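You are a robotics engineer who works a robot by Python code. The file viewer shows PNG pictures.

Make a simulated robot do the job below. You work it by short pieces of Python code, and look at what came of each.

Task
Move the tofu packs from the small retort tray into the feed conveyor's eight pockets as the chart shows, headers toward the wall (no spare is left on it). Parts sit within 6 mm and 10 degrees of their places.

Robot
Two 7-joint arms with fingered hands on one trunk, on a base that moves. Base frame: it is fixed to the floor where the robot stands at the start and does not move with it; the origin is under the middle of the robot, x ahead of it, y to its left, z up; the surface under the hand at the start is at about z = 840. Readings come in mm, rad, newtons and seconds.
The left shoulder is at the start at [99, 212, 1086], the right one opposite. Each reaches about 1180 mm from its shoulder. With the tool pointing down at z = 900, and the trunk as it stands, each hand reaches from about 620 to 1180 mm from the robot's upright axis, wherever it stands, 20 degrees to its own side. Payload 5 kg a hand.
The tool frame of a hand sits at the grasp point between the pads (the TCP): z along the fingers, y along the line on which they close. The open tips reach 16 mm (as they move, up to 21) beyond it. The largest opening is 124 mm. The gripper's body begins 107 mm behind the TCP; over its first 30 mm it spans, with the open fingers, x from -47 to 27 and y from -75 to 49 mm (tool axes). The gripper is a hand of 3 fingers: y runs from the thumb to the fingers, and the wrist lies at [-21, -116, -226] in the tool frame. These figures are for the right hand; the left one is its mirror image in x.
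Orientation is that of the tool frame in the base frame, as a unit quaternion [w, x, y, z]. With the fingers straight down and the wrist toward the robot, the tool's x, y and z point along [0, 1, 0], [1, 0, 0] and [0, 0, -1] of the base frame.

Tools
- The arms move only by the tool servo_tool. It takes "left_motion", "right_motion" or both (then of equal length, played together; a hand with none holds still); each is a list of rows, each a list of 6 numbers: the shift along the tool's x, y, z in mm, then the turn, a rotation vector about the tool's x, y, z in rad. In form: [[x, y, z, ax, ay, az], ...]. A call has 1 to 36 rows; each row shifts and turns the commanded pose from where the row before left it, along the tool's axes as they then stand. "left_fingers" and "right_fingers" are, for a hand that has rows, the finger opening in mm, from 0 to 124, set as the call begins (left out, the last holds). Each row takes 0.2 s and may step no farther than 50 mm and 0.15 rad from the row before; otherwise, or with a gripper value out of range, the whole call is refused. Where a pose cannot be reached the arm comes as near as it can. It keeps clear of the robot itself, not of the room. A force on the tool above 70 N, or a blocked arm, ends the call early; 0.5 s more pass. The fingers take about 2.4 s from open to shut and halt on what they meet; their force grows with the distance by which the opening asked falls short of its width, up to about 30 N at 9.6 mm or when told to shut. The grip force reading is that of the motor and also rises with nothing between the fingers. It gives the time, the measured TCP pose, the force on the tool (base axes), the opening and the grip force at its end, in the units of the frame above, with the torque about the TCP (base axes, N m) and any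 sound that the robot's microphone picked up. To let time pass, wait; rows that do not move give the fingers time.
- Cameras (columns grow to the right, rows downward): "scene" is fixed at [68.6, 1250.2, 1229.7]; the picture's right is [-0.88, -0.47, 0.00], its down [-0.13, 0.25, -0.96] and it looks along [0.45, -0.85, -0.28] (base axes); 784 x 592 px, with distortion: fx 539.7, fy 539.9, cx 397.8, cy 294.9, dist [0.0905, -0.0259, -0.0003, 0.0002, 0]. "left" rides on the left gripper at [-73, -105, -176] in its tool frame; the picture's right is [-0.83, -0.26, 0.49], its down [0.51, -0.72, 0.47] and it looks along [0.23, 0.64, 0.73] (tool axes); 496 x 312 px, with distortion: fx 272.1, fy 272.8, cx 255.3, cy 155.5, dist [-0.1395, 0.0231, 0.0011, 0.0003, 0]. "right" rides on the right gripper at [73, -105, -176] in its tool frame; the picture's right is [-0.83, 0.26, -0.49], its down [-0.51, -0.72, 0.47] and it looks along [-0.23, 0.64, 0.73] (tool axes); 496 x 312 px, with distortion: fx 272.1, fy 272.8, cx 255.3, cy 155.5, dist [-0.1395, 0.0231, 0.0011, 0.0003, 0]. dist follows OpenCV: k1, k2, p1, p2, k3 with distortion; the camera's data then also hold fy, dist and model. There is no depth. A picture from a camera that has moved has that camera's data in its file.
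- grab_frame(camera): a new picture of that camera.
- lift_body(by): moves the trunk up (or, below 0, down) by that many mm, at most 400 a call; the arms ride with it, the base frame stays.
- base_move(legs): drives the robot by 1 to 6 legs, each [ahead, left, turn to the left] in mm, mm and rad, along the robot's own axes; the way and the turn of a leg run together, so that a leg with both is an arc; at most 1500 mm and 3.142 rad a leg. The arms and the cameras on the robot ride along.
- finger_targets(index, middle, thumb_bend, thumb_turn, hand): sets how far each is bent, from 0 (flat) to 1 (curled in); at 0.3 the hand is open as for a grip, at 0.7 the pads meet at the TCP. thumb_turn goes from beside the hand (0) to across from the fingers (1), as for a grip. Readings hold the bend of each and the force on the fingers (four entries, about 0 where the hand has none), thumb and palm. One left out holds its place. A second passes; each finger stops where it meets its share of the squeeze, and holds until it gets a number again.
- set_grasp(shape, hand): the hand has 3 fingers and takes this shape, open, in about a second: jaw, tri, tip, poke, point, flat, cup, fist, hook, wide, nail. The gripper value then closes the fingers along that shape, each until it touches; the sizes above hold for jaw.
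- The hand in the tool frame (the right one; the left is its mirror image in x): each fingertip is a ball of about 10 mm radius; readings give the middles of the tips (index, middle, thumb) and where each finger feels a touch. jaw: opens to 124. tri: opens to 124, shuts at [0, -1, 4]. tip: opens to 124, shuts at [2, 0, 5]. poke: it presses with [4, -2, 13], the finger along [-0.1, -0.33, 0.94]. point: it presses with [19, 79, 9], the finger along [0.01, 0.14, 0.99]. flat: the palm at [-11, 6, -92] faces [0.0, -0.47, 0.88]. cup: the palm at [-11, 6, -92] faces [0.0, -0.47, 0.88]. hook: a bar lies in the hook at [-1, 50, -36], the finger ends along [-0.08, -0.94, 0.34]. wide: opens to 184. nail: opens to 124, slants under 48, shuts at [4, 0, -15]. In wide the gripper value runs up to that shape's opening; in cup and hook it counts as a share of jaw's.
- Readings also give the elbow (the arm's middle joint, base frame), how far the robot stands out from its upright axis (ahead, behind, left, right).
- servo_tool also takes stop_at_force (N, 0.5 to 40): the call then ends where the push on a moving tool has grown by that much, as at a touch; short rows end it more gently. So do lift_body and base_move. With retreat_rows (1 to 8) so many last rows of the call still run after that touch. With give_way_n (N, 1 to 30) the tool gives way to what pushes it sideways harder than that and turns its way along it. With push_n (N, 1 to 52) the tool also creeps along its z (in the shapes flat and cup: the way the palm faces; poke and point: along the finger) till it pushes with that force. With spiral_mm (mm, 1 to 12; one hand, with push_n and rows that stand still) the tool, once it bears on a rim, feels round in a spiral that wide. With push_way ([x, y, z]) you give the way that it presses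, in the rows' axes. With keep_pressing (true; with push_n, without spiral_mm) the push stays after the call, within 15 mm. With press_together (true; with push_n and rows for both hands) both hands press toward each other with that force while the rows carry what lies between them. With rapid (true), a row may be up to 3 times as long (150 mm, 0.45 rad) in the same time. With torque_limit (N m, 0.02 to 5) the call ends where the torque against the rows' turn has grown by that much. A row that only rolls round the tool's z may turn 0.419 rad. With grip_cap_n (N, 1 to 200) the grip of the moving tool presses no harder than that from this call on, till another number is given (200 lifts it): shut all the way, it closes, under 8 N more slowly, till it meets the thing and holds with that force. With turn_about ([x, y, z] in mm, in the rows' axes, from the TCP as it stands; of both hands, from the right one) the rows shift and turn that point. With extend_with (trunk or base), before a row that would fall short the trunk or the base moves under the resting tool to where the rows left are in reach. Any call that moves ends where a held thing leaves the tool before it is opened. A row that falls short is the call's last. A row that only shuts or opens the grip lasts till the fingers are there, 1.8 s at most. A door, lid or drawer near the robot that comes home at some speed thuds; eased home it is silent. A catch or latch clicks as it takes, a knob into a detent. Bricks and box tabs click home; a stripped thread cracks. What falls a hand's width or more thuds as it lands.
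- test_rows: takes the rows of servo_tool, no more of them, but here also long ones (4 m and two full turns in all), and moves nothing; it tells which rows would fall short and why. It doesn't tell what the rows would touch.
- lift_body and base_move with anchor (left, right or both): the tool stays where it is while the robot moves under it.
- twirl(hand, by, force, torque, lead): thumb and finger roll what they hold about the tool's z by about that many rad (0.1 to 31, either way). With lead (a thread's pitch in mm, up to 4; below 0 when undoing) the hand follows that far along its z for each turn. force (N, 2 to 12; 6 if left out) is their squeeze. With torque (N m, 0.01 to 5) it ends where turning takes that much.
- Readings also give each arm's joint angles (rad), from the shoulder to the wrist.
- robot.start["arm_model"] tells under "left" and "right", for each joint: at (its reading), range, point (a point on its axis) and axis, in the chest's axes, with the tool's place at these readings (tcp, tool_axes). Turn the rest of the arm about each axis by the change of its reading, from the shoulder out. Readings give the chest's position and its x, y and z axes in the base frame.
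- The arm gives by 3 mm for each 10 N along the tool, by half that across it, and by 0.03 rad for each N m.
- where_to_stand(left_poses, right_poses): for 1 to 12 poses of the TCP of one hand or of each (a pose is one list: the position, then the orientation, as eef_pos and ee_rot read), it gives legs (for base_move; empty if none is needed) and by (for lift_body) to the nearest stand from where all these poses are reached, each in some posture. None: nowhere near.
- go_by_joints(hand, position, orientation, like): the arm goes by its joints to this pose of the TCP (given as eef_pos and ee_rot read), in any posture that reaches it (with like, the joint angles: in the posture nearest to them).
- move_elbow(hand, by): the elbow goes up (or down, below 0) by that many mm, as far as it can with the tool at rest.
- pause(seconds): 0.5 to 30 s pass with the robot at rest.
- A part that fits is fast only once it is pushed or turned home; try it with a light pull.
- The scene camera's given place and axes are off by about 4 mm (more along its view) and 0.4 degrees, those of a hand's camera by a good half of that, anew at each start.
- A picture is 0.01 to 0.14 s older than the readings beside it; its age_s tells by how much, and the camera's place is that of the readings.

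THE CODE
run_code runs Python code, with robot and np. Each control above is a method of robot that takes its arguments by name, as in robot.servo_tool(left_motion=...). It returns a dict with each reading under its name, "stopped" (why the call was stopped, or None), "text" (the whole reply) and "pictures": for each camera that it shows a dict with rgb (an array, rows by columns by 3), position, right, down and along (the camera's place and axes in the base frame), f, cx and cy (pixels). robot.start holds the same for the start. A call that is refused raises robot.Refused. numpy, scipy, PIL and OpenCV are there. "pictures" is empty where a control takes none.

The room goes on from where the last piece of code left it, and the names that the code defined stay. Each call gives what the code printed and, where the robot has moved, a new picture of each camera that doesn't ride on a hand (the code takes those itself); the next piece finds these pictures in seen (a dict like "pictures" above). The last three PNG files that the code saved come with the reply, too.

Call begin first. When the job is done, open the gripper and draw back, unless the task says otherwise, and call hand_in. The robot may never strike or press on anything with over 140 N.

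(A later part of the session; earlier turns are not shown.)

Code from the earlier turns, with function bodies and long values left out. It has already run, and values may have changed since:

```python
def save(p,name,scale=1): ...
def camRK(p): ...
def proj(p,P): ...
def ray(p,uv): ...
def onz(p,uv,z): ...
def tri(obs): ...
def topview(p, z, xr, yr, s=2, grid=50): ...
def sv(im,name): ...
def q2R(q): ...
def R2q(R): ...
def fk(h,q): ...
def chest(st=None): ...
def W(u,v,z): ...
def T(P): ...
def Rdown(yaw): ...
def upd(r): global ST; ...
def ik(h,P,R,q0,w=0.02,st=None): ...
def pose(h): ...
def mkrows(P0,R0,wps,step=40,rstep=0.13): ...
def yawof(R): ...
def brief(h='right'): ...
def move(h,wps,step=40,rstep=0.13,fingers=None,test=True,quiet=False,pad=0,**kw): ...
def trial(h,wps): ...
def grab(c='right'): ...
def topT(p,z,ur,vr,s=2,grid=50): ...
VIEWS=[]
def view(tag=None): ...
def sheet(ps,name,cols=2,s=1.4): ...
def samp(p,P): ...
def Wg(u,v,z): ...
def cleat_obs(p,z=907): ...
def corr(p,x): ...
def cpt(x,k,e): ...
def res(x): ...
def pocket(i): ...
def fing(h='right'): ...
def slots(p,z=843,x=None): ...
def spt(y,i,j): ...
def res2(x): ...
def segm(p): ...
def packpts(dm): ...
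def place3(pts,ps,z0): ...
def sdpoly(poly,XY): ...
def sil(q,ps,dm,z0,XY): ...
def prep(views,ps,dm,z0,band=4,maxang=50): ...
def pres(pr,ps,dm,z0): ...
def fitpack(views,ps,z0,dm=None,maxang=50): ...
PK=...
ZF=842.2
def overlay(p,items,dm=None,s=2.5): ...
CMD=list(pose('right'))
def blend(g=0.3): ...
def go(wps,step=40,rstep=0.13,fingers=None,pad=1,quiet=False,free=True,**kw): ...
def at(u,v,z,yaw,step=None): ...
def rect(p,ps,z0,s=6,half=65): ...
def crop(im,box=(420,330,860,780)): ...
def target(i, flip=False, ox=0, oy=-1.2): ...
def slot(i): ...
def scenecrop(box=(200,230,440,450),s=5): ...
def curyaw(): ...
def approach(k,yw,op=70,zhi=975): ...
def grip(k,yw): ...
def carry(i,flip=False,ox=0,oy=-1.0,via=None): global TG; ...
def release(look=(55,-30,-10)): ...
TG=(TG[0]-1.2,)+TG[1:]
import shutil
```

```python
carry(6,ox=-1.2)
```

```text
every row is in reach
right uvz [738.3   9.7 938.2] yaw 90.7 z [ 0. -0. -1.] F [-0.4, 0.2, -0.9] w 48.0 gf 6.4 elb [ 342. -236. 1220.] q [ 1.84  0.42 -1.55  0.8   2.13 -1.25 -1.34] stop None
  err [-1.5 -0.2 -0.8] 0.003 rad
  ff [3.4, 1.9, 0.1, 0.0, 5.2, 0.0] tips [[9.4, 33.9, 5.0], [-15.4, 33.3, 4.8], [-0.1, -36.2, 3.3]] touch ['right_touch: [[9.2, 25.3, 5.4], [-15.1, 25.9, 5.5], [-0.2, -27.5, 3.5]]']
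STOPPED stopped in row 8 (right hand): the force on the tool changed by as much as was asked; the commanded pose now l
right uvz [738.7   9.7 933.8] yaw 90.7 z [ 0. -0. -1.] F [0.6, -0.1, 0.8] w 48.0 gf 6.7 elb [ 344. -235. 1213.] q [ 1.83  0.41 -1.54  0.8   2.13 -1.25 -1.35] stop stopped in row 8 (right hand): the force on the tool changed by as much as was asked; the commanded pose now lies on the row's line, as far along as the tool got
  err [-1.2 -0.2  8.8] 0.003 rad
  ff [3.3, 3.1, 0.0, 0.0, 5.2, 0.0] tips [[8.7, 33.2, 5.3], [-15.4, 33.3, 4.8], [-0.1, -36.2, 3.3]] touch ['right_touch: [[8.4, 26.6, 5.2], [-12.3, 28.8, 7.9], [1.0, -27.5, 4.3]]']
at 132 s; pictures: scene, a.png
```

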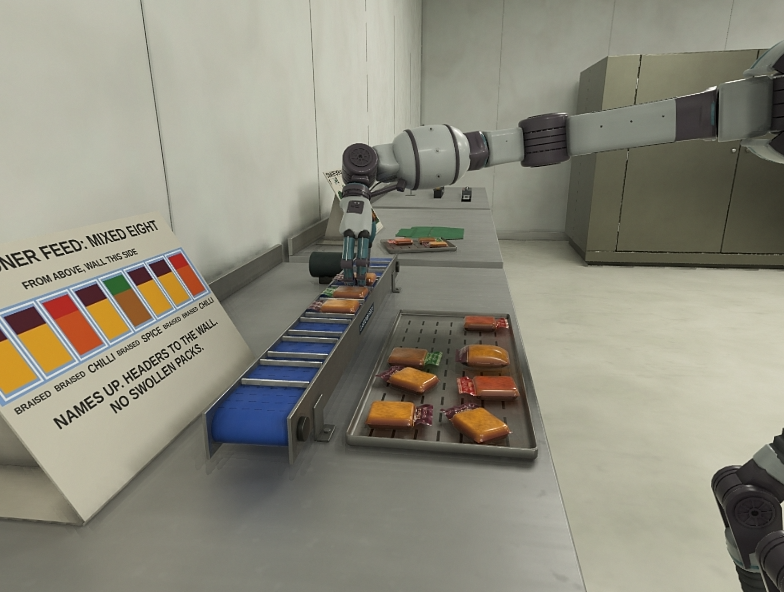

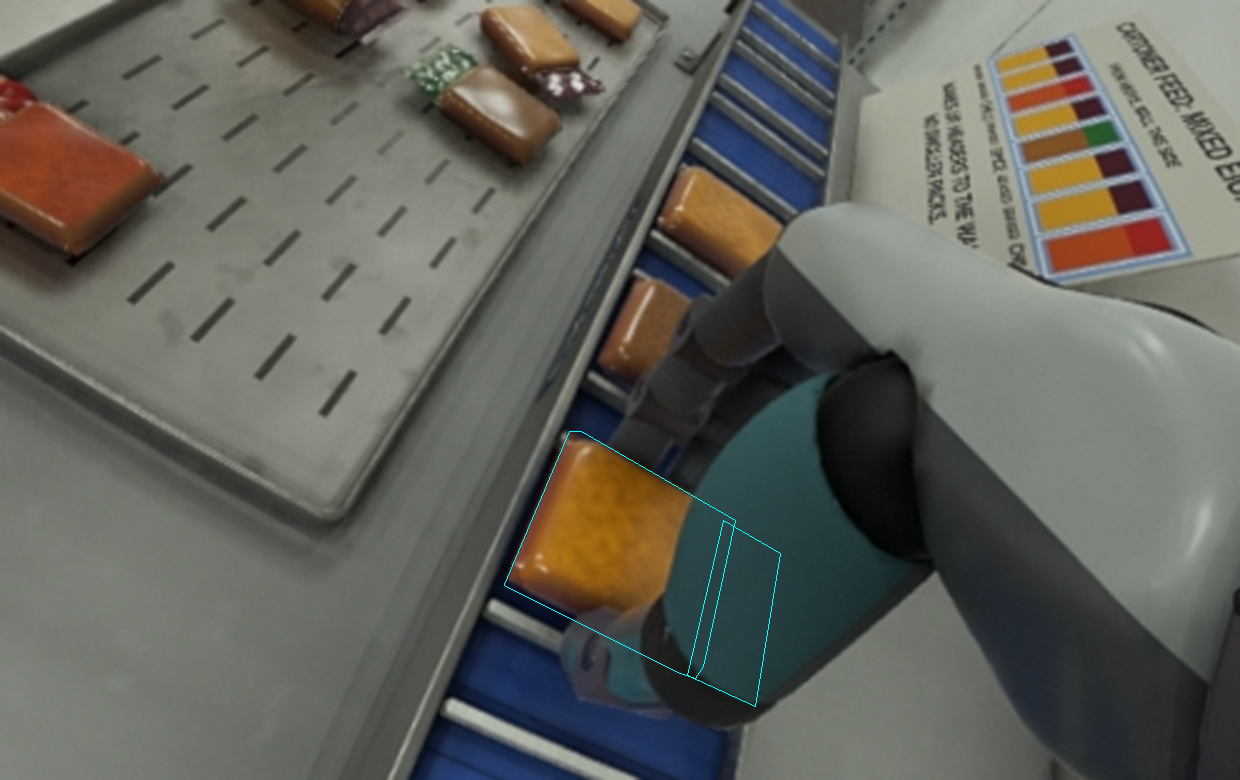

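```python
release();
ps=PK['C2']
u8,v8,y8=target(8,True); u7,v7,y7=target(7,True)
print(u8,v8,y8)
print(trial('right',[at(ps[0],ps[1],970,90),at(ps[0],ps[1],860,90),at(ps[0],ps[1],970,90),at(620,-60,970,0),at(u8,v8,970,y8),at(u8,v8,930,y8),at(u7,v7,970,y7),at(u7,v7,930,y7)]))
```

```text
ff [0.1, 0.0, 0.0, 0.1, 0.1, 0.0] tips [[9.6, 42.1, 4.4], [-15.1, 44.1, 5.4], [0.2, -44.9, 4.2]] touch []
right uvz [792.9 -20.8 982.3] yaw 80.4 z [-0.  0. -1.] F [-0.3, -0.7, 0.7] w 65.6 gf 0.0 elb [ 359. -198. 1235.] q [ 1.88  0.33 -1.49  0.54  2.1  -1.3  -1.3 ] stop None
  err [-2.  -0.7 -2.7] 0.005 rad
743.0573982729942 -182.35848889048864 -89.40732247581617
every row is in reach
right fingertips at the last pose, as now bent (base frame): [[753.0, 136.0, 927.0], [731.0, 126.0, 927.0], [713.0, 215.0, 928.0]]
at 137 s; pictures: scene, b.png, c.png
```

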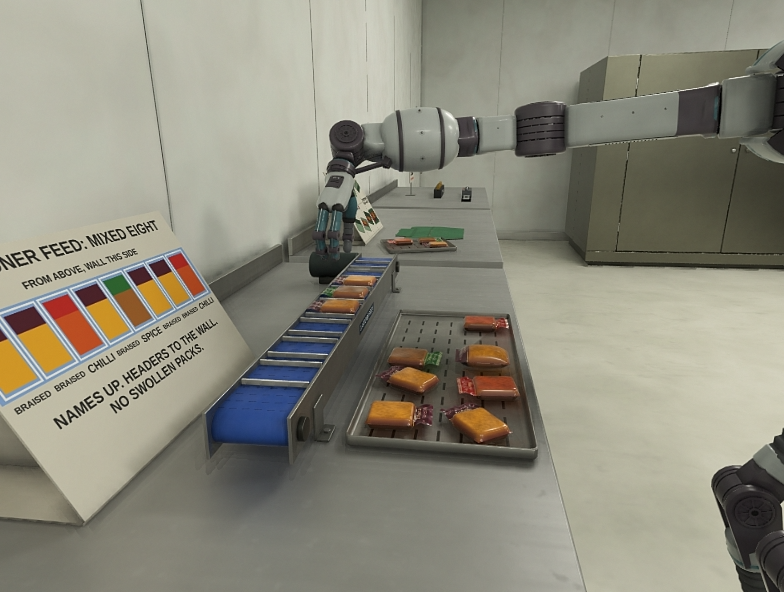

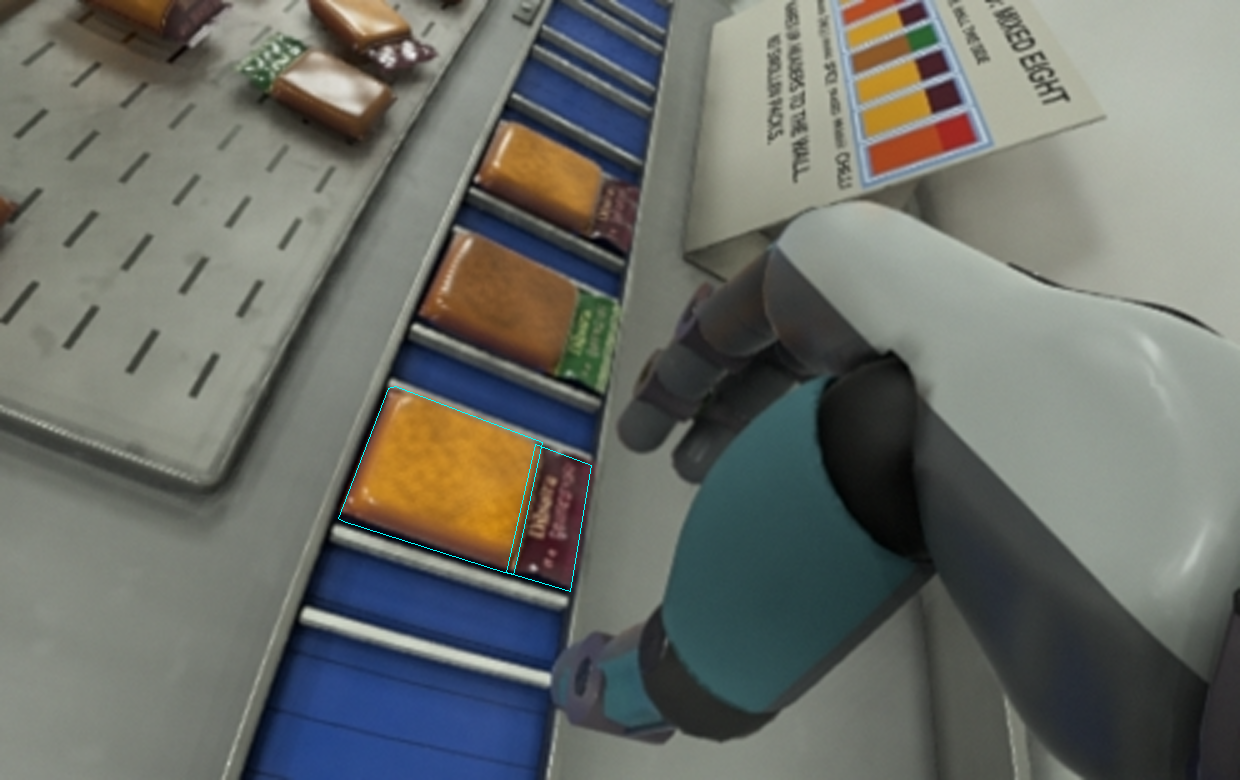

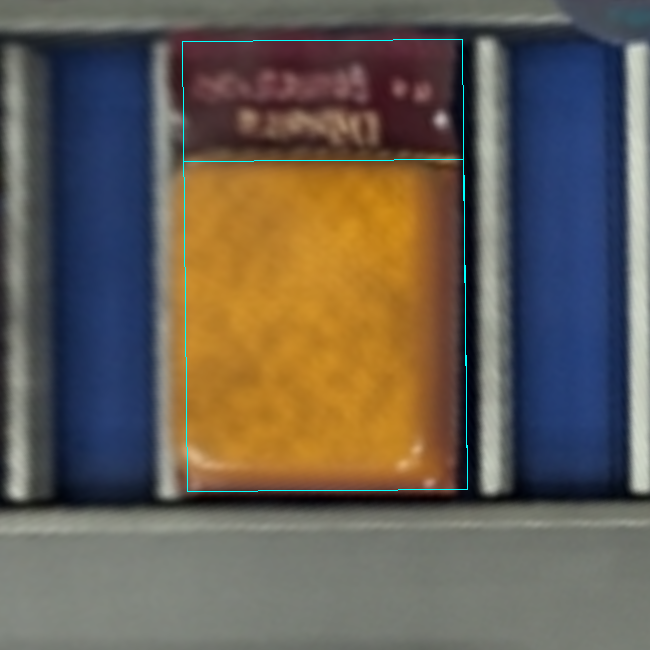

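```python
approach('C2',PK['C2'][2]-90,66);
shutil.copy('a.png','b.png')
sv(rect(VIEWS[-1],PK['C2'],ZF,5),'c.png')
```

```text
every row is in reach
right uvz [476.2  64.  883.8] yaw 90.3 z [ 0.   -0.01 -1.  ] F [-0.1, 0.3, -0.1] w 66.4 gf 0.0 elb [ 242. -399. 1219.] q [ 1.81  0.81 -1.72  1.81  1.83 -0.82 -0.77] stop None
  err [ 1.  -1.  -0.2] 0.006 rad
  ff [0.1, 0.1, 0.0, 0.0, 0.0, 0.1] tips [[9.6, 42.1, 4.4], [-14.9, 42.5, 4.7], [0.7, -43.4, 4.2]] touch []
at 142 s; pictures: scene, a.png, b.png, c.png
```

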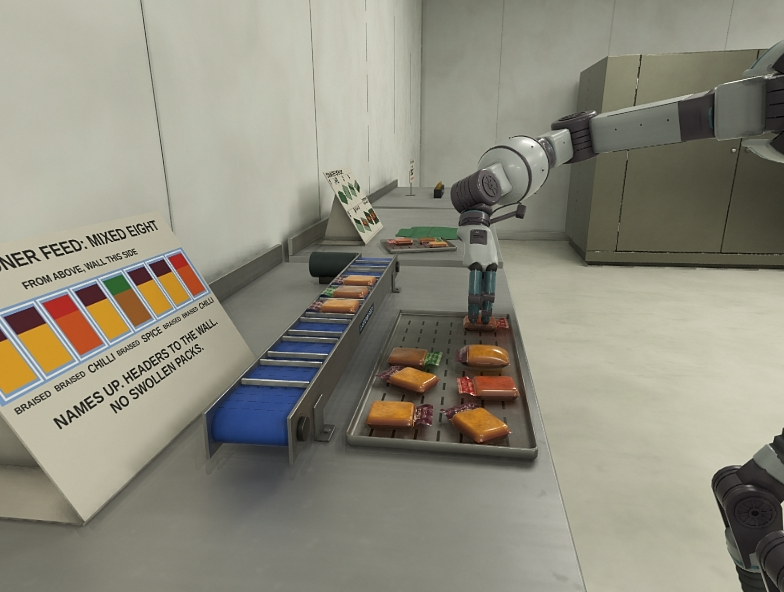

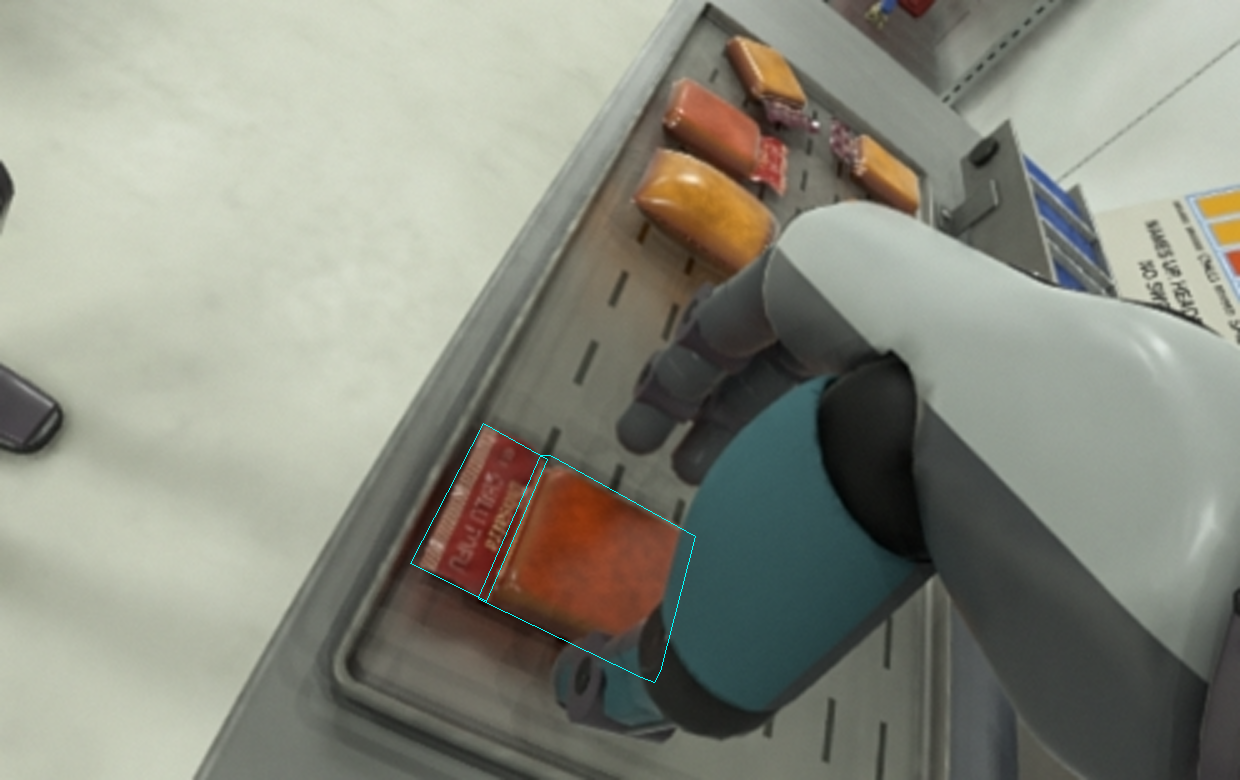

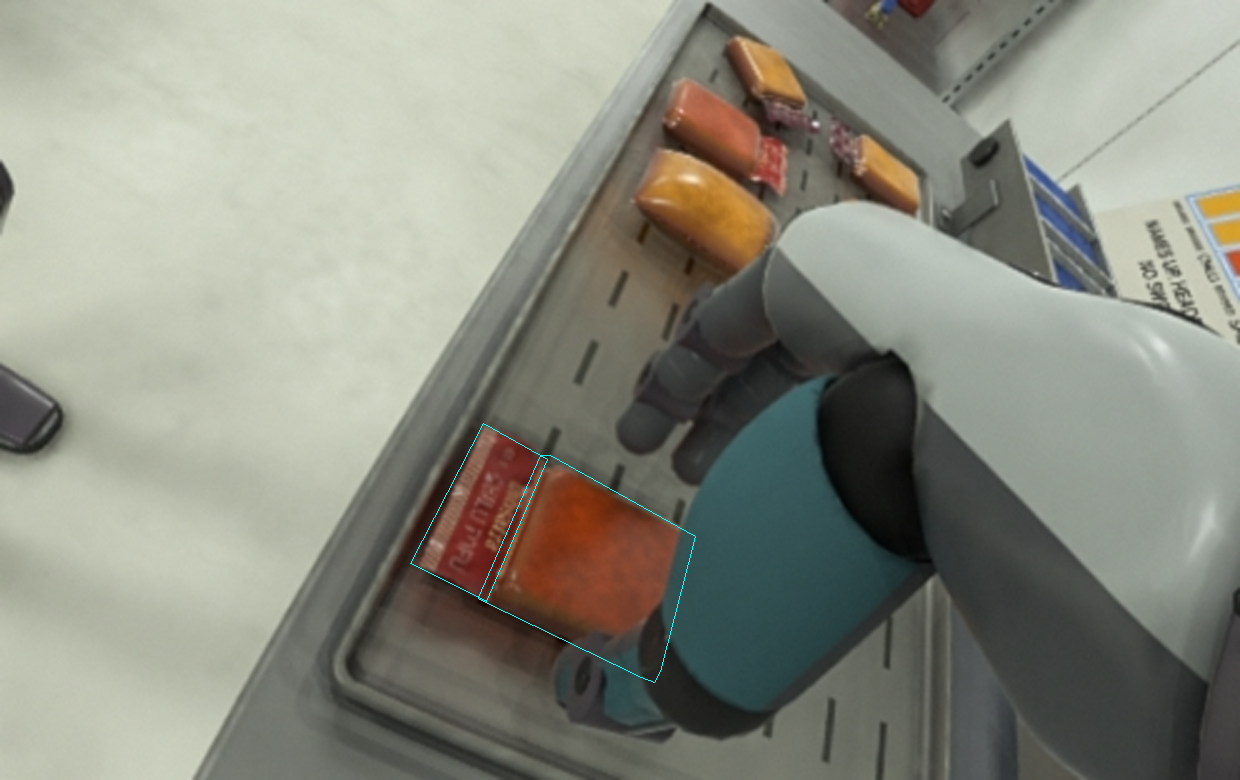

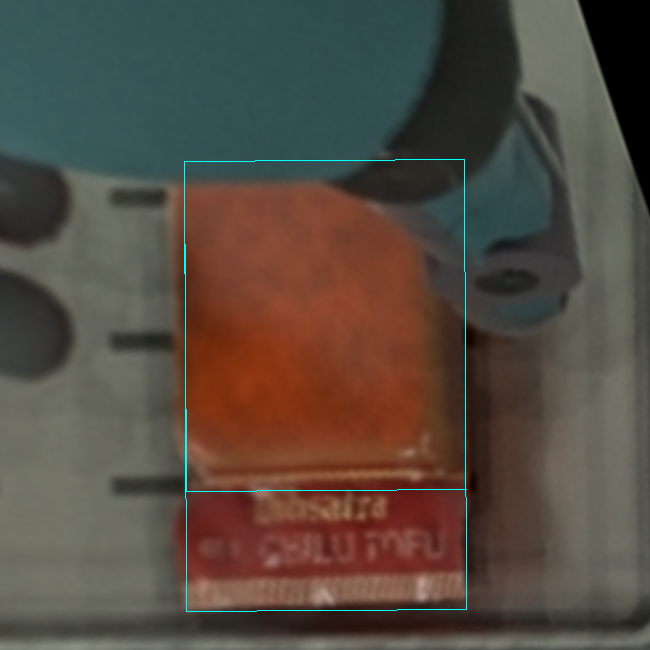

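```python
PK['C2'][0]+=0.8
print(grip('C2',PK['C2'][2]-90))
```

```text
STOPPED stopped in row 7 (right hand): the force on the tool changed by as much as was asked; the commanded pose now l
right uvz [474.9  66.9 860.1] yaw 90.3 z [ 0. -0. -1.] F [0.5, -0.1, -0.2] w 66.4 gf 0.0 elb [ 247. -392. 1205.] q [ 1.77  0.8  -1.72  1.79  1.81 -0.8  -0.78] stop stopped in row 7 (right hand): the force on the tool changed by as much as was asked; the commanded pose now lies on the row's line, as far along as the tool got
  err [-1.1  1.9  5.1] 0.004 rad
  ff [0.6, 0.0, 0.1, 0.0, 0.0, 0.0] tips [[9.4, 41.9, 4.5], [-14.9, 42.5, 4.7], [0.7, -43.4, 4.2]] touch ['right_touch: [[14.4, 45.4, 16.2], -, -]']
right uvz [475.3  65.8 860.2] yaw 90.1 z [-0.  0. -1.] F [0.1, 0.3, -0.1] w 47.7 gf 5.9 elb [ 242. -393. 1201.] q [ 1.77  0.8  -1.72  1.78  1.82 -0.8  -0.79] stop None
  err [-0.7  0.8 -0.2] 0.004 rad
  ff [4.0, 2.2, 0.1, 0.0, 6.0, 0.0] tips [[8.7, 32.3, 4.8], [-16.3, 32.9, 5.0], [-0.2, -35.6, 3.3]] touch ['right_touch: [[8.2, 24.4, 5.2], [-16.8, 24.9, 4.9], [0.6, -27.4, 4.1]]']
right uvz [474.5  64.5 885.5] yaw 90.1 z [ 0.  0. -1.] F [-1.0, -0.1, -0.6] w 48.4 gf 6.2 elb [ 242. -398. 1213.] q [ 1.79  0.81 -1.7   1.8   1.83 -0.83 -0.77] stop None
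  err [-1.5 -0.5  0.4] 0.003 rad
  ff [3.9, 2.1, 0.0, 0.0, 6.1, 0.0] tips [[8.7, 32.3, 4.8], [-16.3, 32.9, 5.0], [-0.2, -35.6, 3.3]] touch ['right_touch: [[9.1, 24.9, 5.0], [-16.7, 24.9, 5.8], [0.2, -28.3, 3.3]]']
True
at 148 s; pictures: scene, a.png
```

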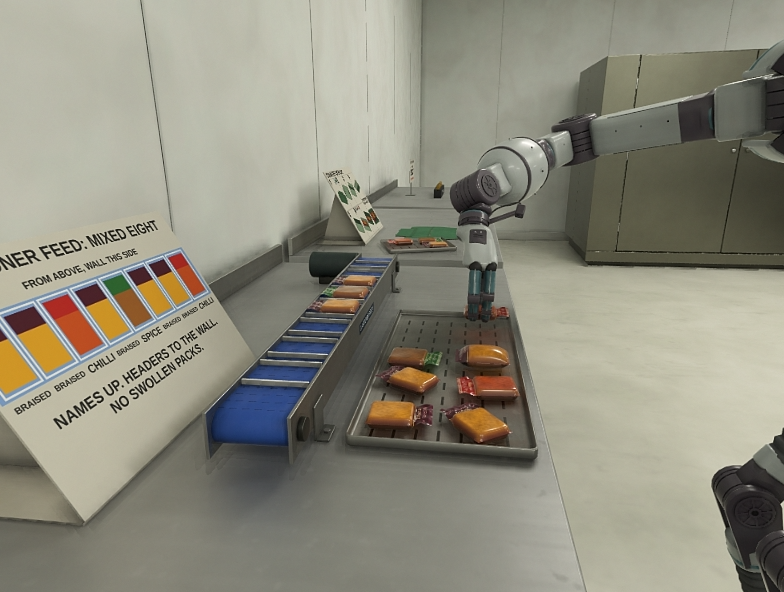

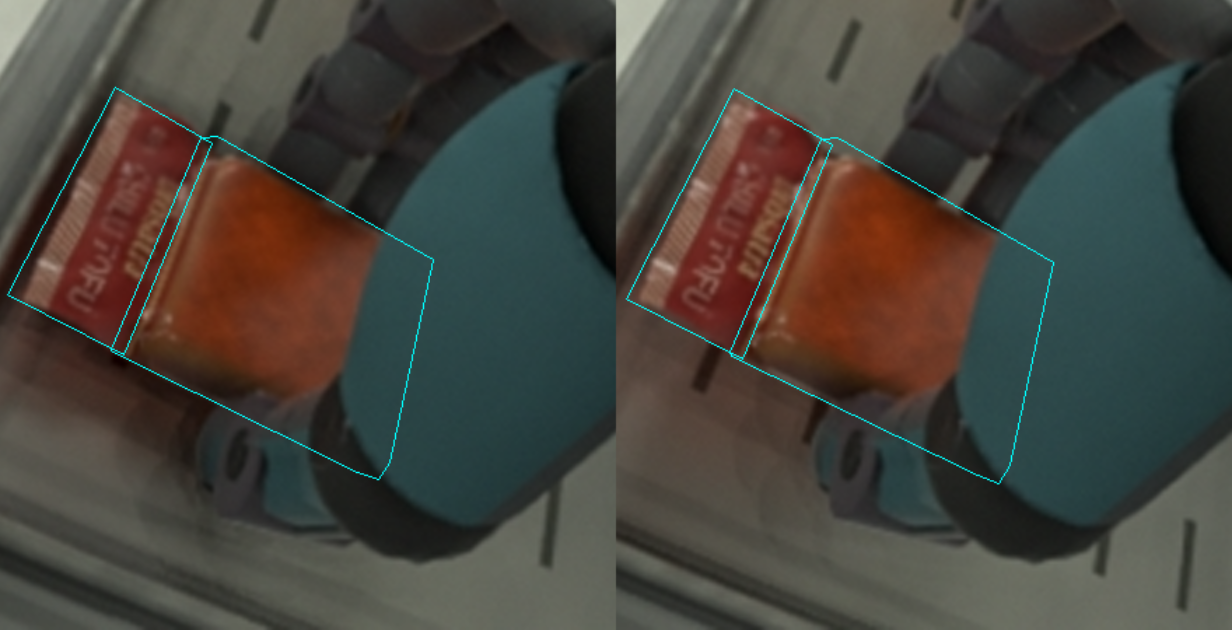

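```python
carry(8,flip=True,ox=-1.3,oy=-1.0,via=[at(620,-60,975,0)])
```

```text
every row is in reach
right uvz [ 745.4 -178.2  968.3] yaw -89.3 z [ 0.  0. -1.] F [-0.1, 0.0, -0.3] w 48.7 gf 6.3 elb [ 333. -269. 1249.] q [ 1.92  0.49 -1.66  1.05  1.03 -1.78  2.1 ] stop None
  err [ 1.1  4.  -1.7] 0.002 rad
right uvz [ 743.3 -181.   938.1] yaw -89.3 z [ 0.  0. -1.] F [-1.6, -1.6, -0.8] w 48.7 gf 5.7 elb [ 334. -266. 1239.] q [ 1.88  0.48 -1.66  1.04  1.01 -1.76  2.11] stop None
  err [-1.   1.1 -0.9] 0.002 rad
  ff [3.7, 2.1, 0.1, 0.0, 5.9, 0.0] tips [[8.4, 31.5, 5.6], [-16.3, 32.9, 5.0], [0.3, -37.4, 3.2]] touch ['right_touch: [[8.7, 24.5, 5.6], [-16.0, 25.1, 3.5], [0.0, -28.0, 2.1]]']
STOPPED stopped in row 7 (right hand): the force on the tool changed by as much as was asked; the commanded pose now l
right uvz [ 745.5 -183.   932.7] yaw -89.3 z [-0. -0. -1.] F [0.2, 0.0, -0.9] w 48.8 gf 5.9 elb [ 333. -265. 1231.] q [ 1.87  0.48 -1.66  1.03  1.01 -1.75  2.11] stop stopped in row 7 (right hand): the force on the tool changed by as much as was asked; the commanded pose now lies on the row's line, as far along as the tool got
  err [ 1.1 -0.9  7.7] 0.003 rad
  ff [3.9, 3.1, 0.0, 0.0, 5.6, 0.0] tips [[8.4, 31.5, 5.6], [-16.5, 32.8, 3.7], [0.3, -37.4, 3.2]] touch ['right_touch: [[8.1, 25.2, 4.4], [-13.9, 26.4, 7.8], [0.3, -27.5, 3.2]]']
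at 160 s; pictures: scene, a.png
```

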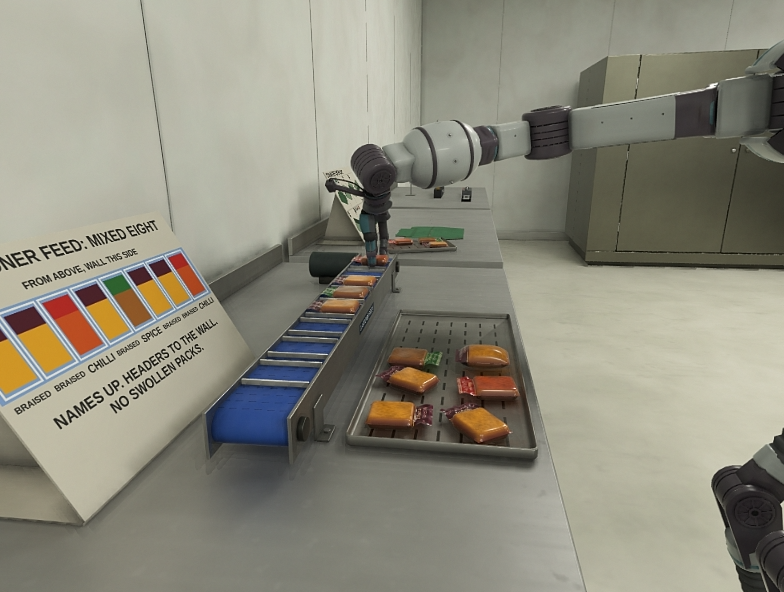

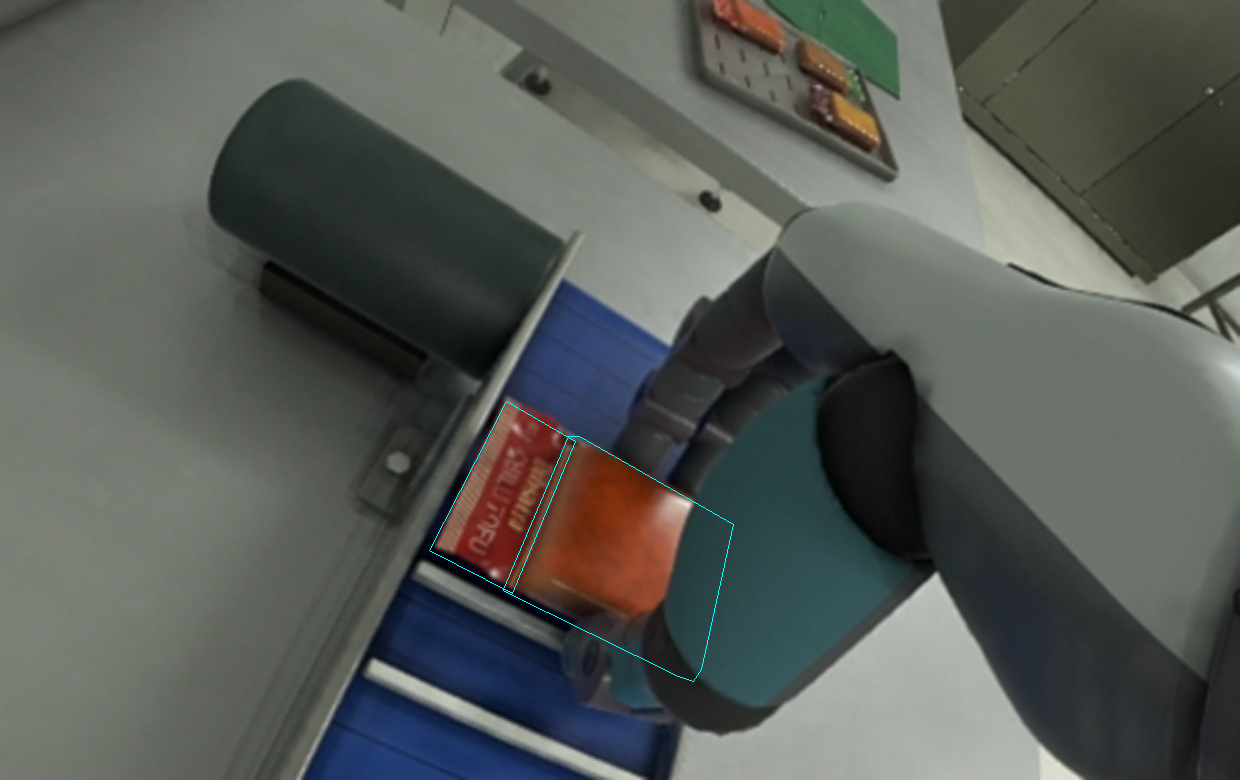

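```python
release(look=(-55,30,10));
```

```text
ff [0.0, 0.0, 0.0, 0.1, 0.0, 0.0] tips [[9.4, 44.1, 4.8], [-16.5, 43.0, 4.8], [0.1, -45.5, 4.4]] touch []
right uvz [ 692.9 -153.1  985.7] yaw -79.5 z [ 0.  0. -1.] F [-0.3, -0.2, -0.6] w 67.5 gf 0.1 elb [ 307. -318. 1260.] q [ 1.92  0.61 -1.64  1.36  1.   -1.82  2.11] stop None
  err [ 3.6 -1.   0.7] 0.004 rad
at 165 s; pictures: scene, b.png, c.png
```

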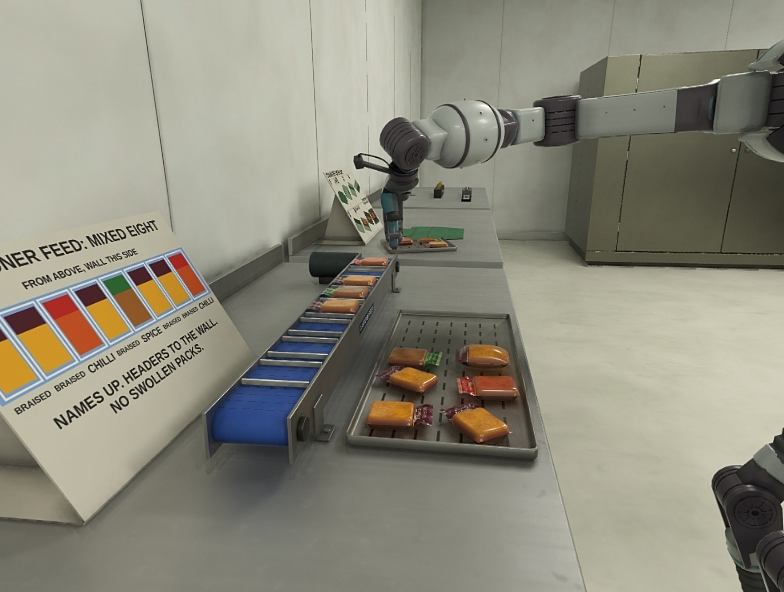

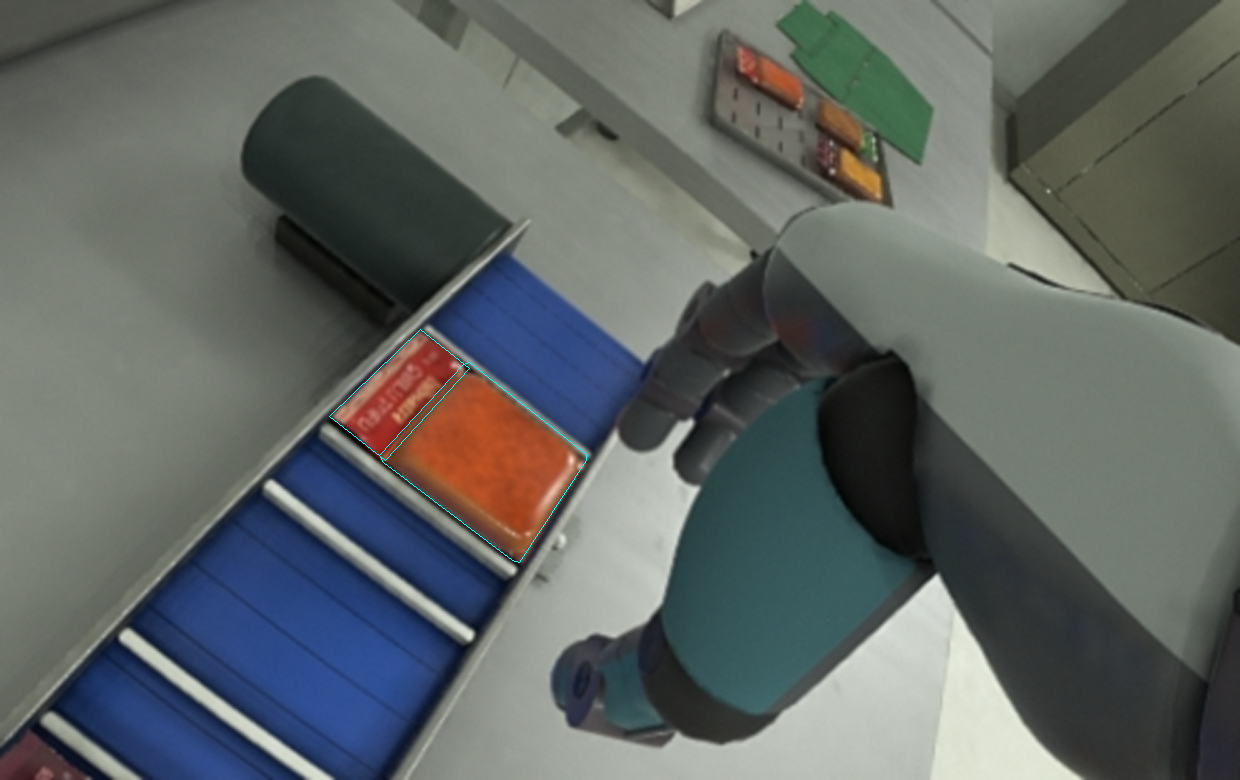

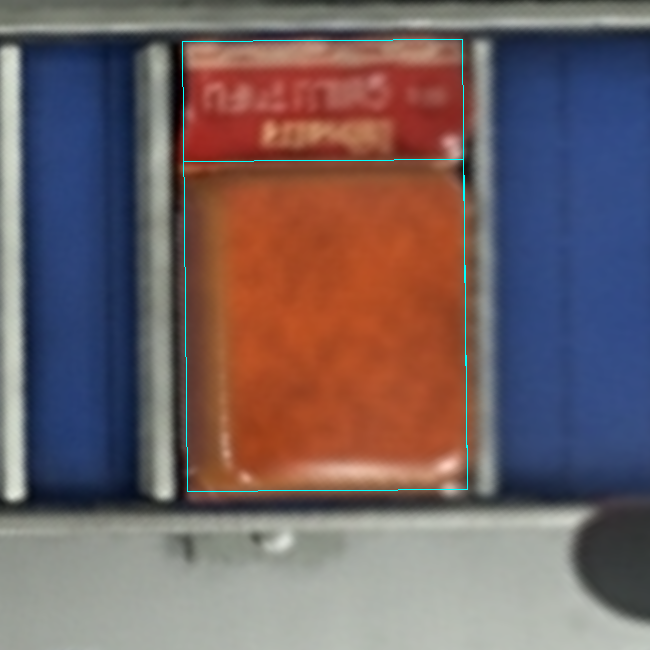

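```python
go([at(600,0,985,0)],quiet=True)
for k,yw in [('B1',92),('C1',96),('B2',63),('B4',37)]:
    ps=PK[k]; print(k,trial('right',[at(ps[0],ps[1],970,yw),at(ps[0],ps[1],860,yw)]))
for i in (1,2,3):
    u,v,yw=target(i); print(i,trial('right',[at(u,v,970,yw),at(u,v,930,yw)]))
```

```text
B1 every row is in reach
right fingertips at the last pose, as now bent (base frame): [[380.0, 686.0, 854.0], [404.0, 694.0, 854.0], [422.0, 607.0, 856.0]]
C1 every row is in reach
right fingertips at the last pose, as now bent (base frame): [[277.0, 534.0, 854.0], [299.0, 544.0, 854.0], [323.0, 458.0, 855.0]]
B2 every row is in reach
right fingertips at the last pose, as now bent (base frame): [[424.0, 580.0, 855.0], [449.0, 576.0, 855.0], [422.0, 491.0, 856.0]]
B4 every row is in reach
right fingertips at the last pose, as now bent (base frame): [[302.0, 660.0, 854.0], [323.0, 646.0, 854.0], [261.0, 581.0, 855.0]]
1 right hand would fall short: row 4, 5 (row 4: the arm is stretched; short by 57.0 mm and 0.192 rad; no clear posture reaches the last pose from here; it does with the base 71.0 mm ahead and 71.0 to the left and the trunk moved by -150.0; with extend_with the robot looks for a place from which the rows are in reach)
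right fingertips at the last pose, as now bent (base frame): [[505.0, 747.0, 925.0], [529.0, 755.0, 925.0], [544.0, 667.0, 926.0]]
2 right hand would fall short: row 4, 5 (row 4: the arm is stretched; short by 16.0 mm and 0.052 rad; the last pose is in reach with the trunk moved by -100.0 mm; with extend_with the robot looks for a place from which the rows are in reach)
right fingertips at the last pose, as now bent (base frame): [[538.0, 658.0, 925.0], [562.0, 666.0, 925.0], [578.0, 578.0, 926.0]]
3 every row is in reach
right fingertips at the last pose, as now bent (base frame): [[571.0, 569.0, 925.0], [595.0, 577.0, 925.0], [611.0, 489.0, 926.0]]
at 168 s; pictures: scene
```

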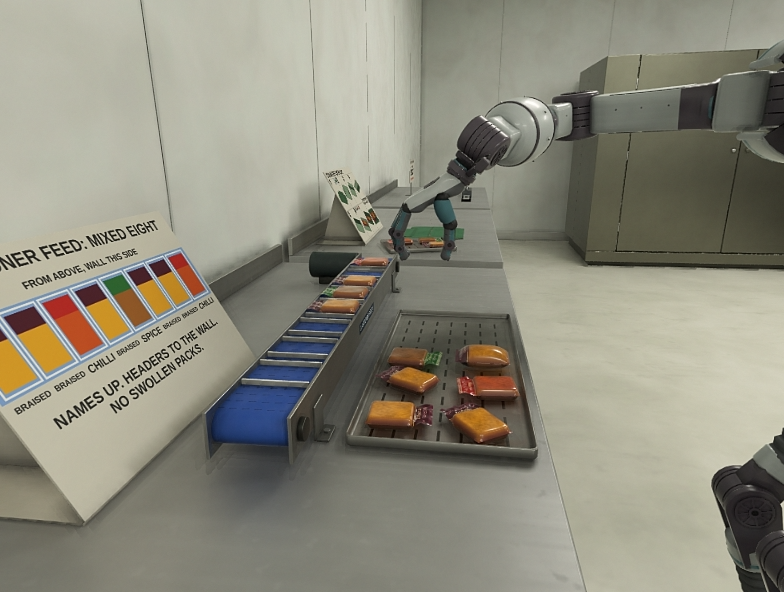

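```python
approach('B1',PK['B1'][2]-90,64,zhi=985);
sv(rect(VIEWS[-1],PK['B1'],ZF,5),'c.png')
```

```text
every row is in reach
right uvz [599.2 471.9 884.6] yaw 92.1 z [ 0. -0. -1.] F [0.1, 0.5, 0.4] w 63.7 gf 0.0 elb [ 352.   11. 1166.] q [ 1.73 -0.11 -1.52  0.87  1.77 -0.96 -0.79] stop None
  err [-0.   1.6  0.6] 0.004 rad
  ff [0.1, 0.0, 0.0, 0.0, 0.1, 0.0] tips [[8.7, 40.9, 4.6], [-15.7, 42.1, 5.0], [-0.6, -43.2, 3.7]] touch []
at 174 s; pictures: scene, a.png, c.png
```

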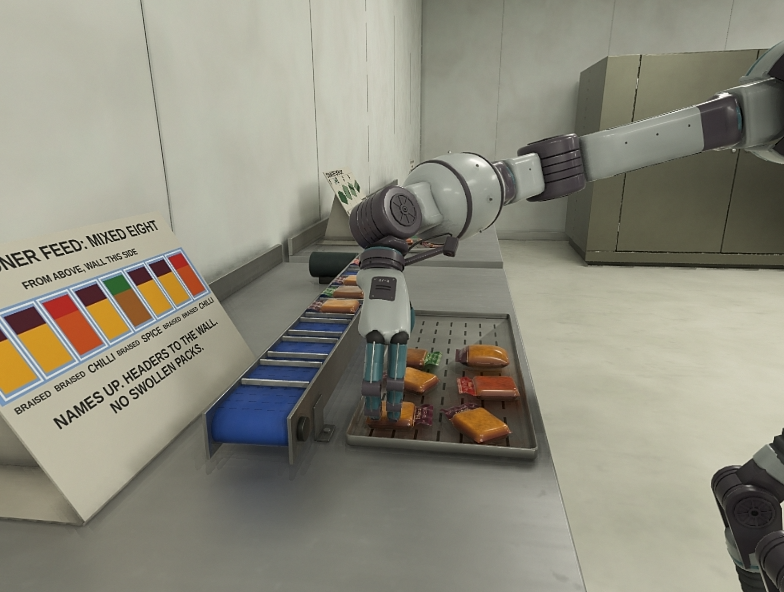

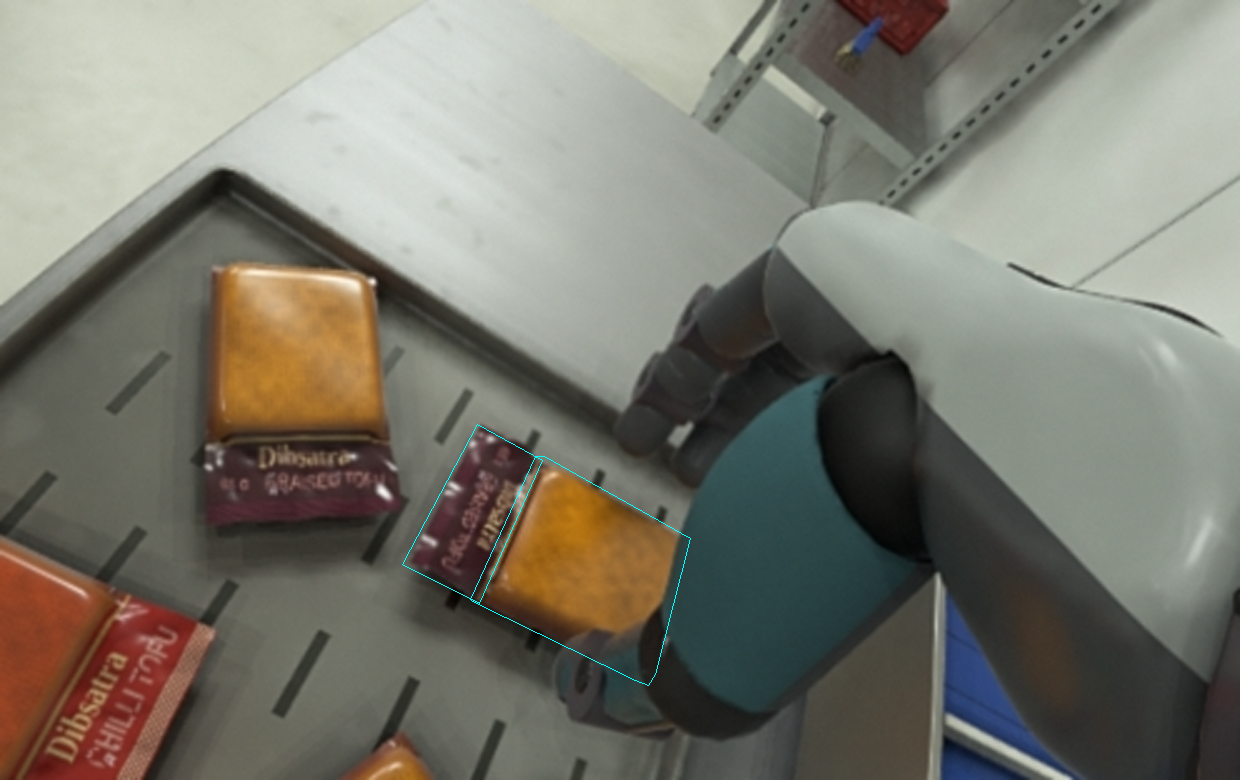

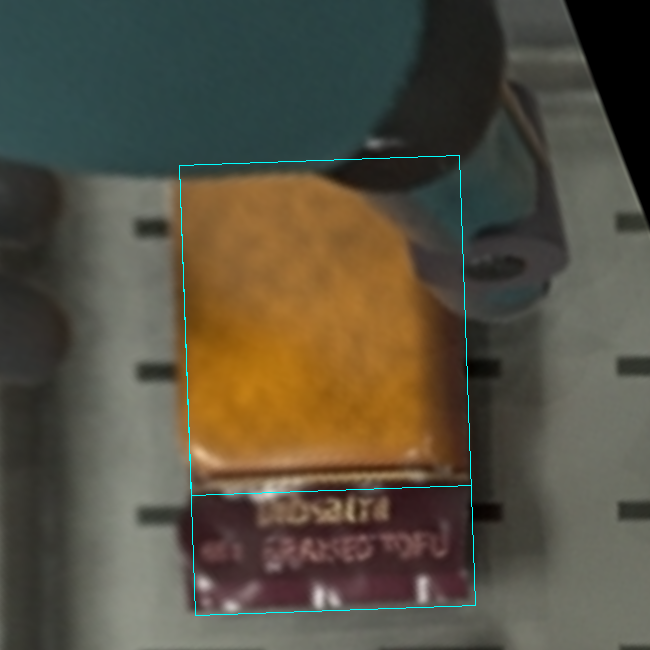

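```python
PREB1=VIEWS[-1]
print(grip('B1',PK['B1'][2]-90))
```

```text
STOPPED stopped in row 7 (right hand): the force on the tool changed by as much as was asked; the commanded pose now l
right uvz [601.1 470.3 860.1] yaw 91.6 z [ 0.  0. -1.] F [0.9, 0.1, 1.5] w 63.7 gf 0.1 elb [ 352.   16. 1155.] q [ 1.7  -0.12 -1.54  0.84  1.78 -0.94 -0.81] stop stopped in row 7 (right hand): the force on the tool changed by as much as was asked; the commanded pose now lies on the row's line, as far along as the tool got
  err [ 1.8 -0.1  5.1] 0.009 rad
  ff [0.3, 0.0, 0.0, 0.0, 0.1, 0.0] tips [[8.7, 40.9, 4.6], [-15.7, 42.1, 5.0], [-0.6, -43.2, 3.7]] touch ['right_touch: [[14.3, 44.1, 16.2], -, -]']
right uvz [601.1 470.3 860.2] yaw 91.6 z [ 0. -0. -1.] F [-0.6, -0.4, 0.8] w 48.4 gf 6.0 elb [ 352.   16. 1155.] q [ 1.71 -0.12 -1.54  0.84  1.78 -0.94 -0.81] stop None
  err [ 1.8 -0.1 -0.2] 0.008 rad
  ff [3.4, 2.4, 0.0, 0.0, 6.3, 0.0] tips [[8.7, 32.5, 4.8], [-15.4, 34.0, 5.2], [-0.2, -35.9, 4.1]] touch ['right_touch: [[8.7, 25.5, 5.8], [-15.4, 26.5, 4.6], [0.8, -27.9, 4.8]]']
right uvz [600.2 471.  884.2] yaw 91.6 z [ 0. -0. -1.] F [0.1, 0.1, -1.0] w 48.4 gf 5.9 elb [ 350.   11. 1166.] q [ 1.73 -0.11 -1.53  0.87  1.77 -0.96 -0.78] stop None
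  err [ 0.9  0.7 -0.9] 0.008 rad
  ff [3.3, 2.3, 0.1, 0.0, 5.5, 0.1] tips [[8.7, 32.5, 4.8], [-15.4, 34.0, 5.2], [-0.2, -35.9, 4.1]] touch ['right_touch: [[7.7, 25.7, 5.6], [-16.0, 26.3, 4.7], [-0.4, -26.4, 3.9]]']
True
at 181 s; pictures: scene, a.png
```

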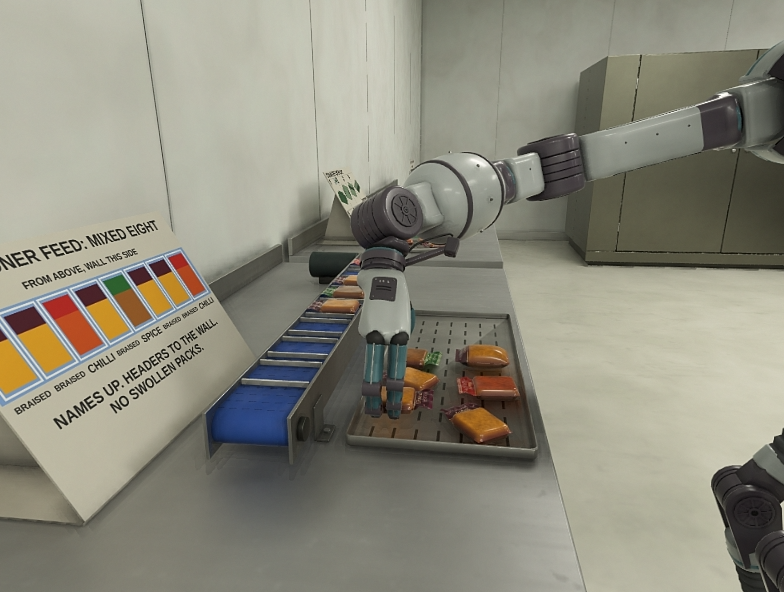

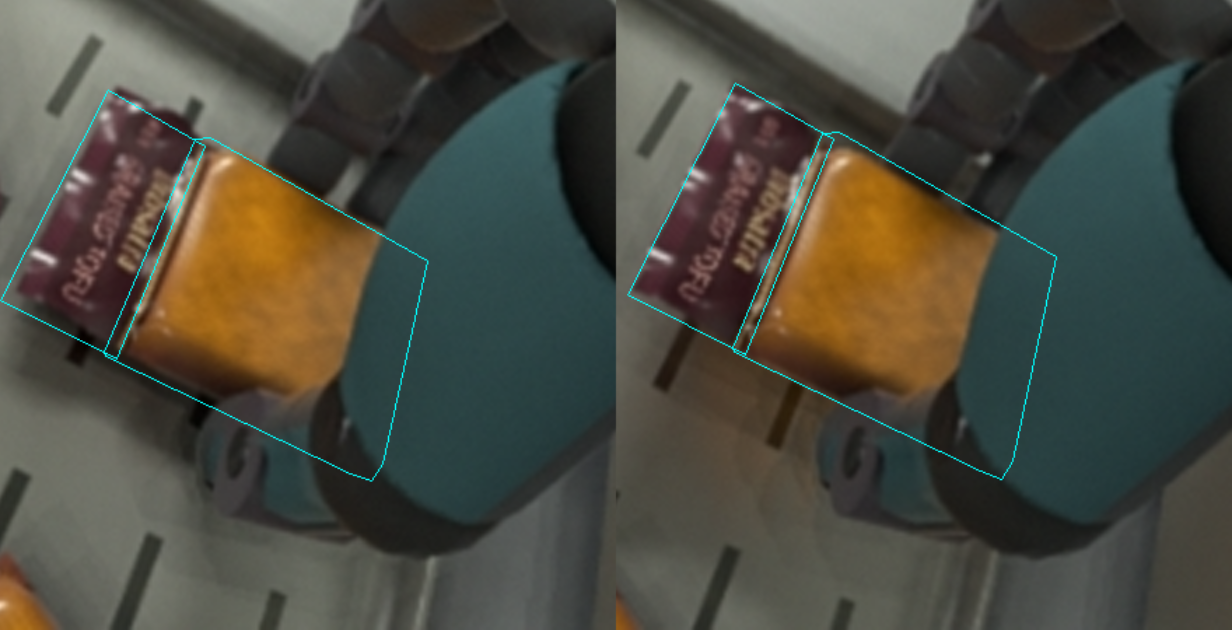

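```python
carry(7,flip=True,ox=-0.2,oy=-0.8,via=[at(620,150,980,30),at(660,-60,980,-30)])
```

```text
every row is in reach
right uvz [741.6 -86.3 939.9] yaw -89.5 z [ 0. -0. -1.] F [-0.1, 0.5, -0.8] w 48.4 gf 5.5 elb [ 353. -213. 1229.] q [ 1.88  0.36 -1.65  1.02  1.03 -1.82  2.2 ] stop None
  err [-0.7  0.6  0.9] 0.002 rad
  ff [3.2, 2.3, 0.1, 0.0, 5.5, 0.1] tips [[8.7, 32.5, 4.8], [-15.4, 33.3, 5.3], [1.9, -36.5, 3.9]] touch ['right_touch: [[8.4, 24.6, 5.5], [-14.4, 27.0, 5.8], [1.0, -27.0, 4.1]]']
STOPPED stopped in row 7 (right hand): the force on the tool changed by as much as was asked; the commanded pose now l
right uvz [741.5 -86.6 932.6] yaw -89.5 z [ 0. -0. -1.] F [0.8, 0.1, 0.3] w 48.8 gf 5.5 elb [ 354. -210. 1226.] q [ 1.87  0.36 -1.65  1.02  1.03 -1.81  2.2 ] stop stopped in row 7 (right hand): the force on the tool changed by as much as was asked; the commanded pose now lies on the row's line, as far along as the tool got
  err [-0.8  0.3  7.6] 0.003 rad
  ff [3.3, 3.4, 0.0, 0.0, 5.7, 0.0] tips [[8.7, 32.5, 4.8], [-15.3, 34.3, 4.2], [1.9, -36.5, 3.9]] touch ['right_touch: [[7.8, 25.6, 4.4], [-13.9, 27.4, 8.6], [1.1, -27.8, 4.4]]']
at 193 s; pictures: scene, a.png
```

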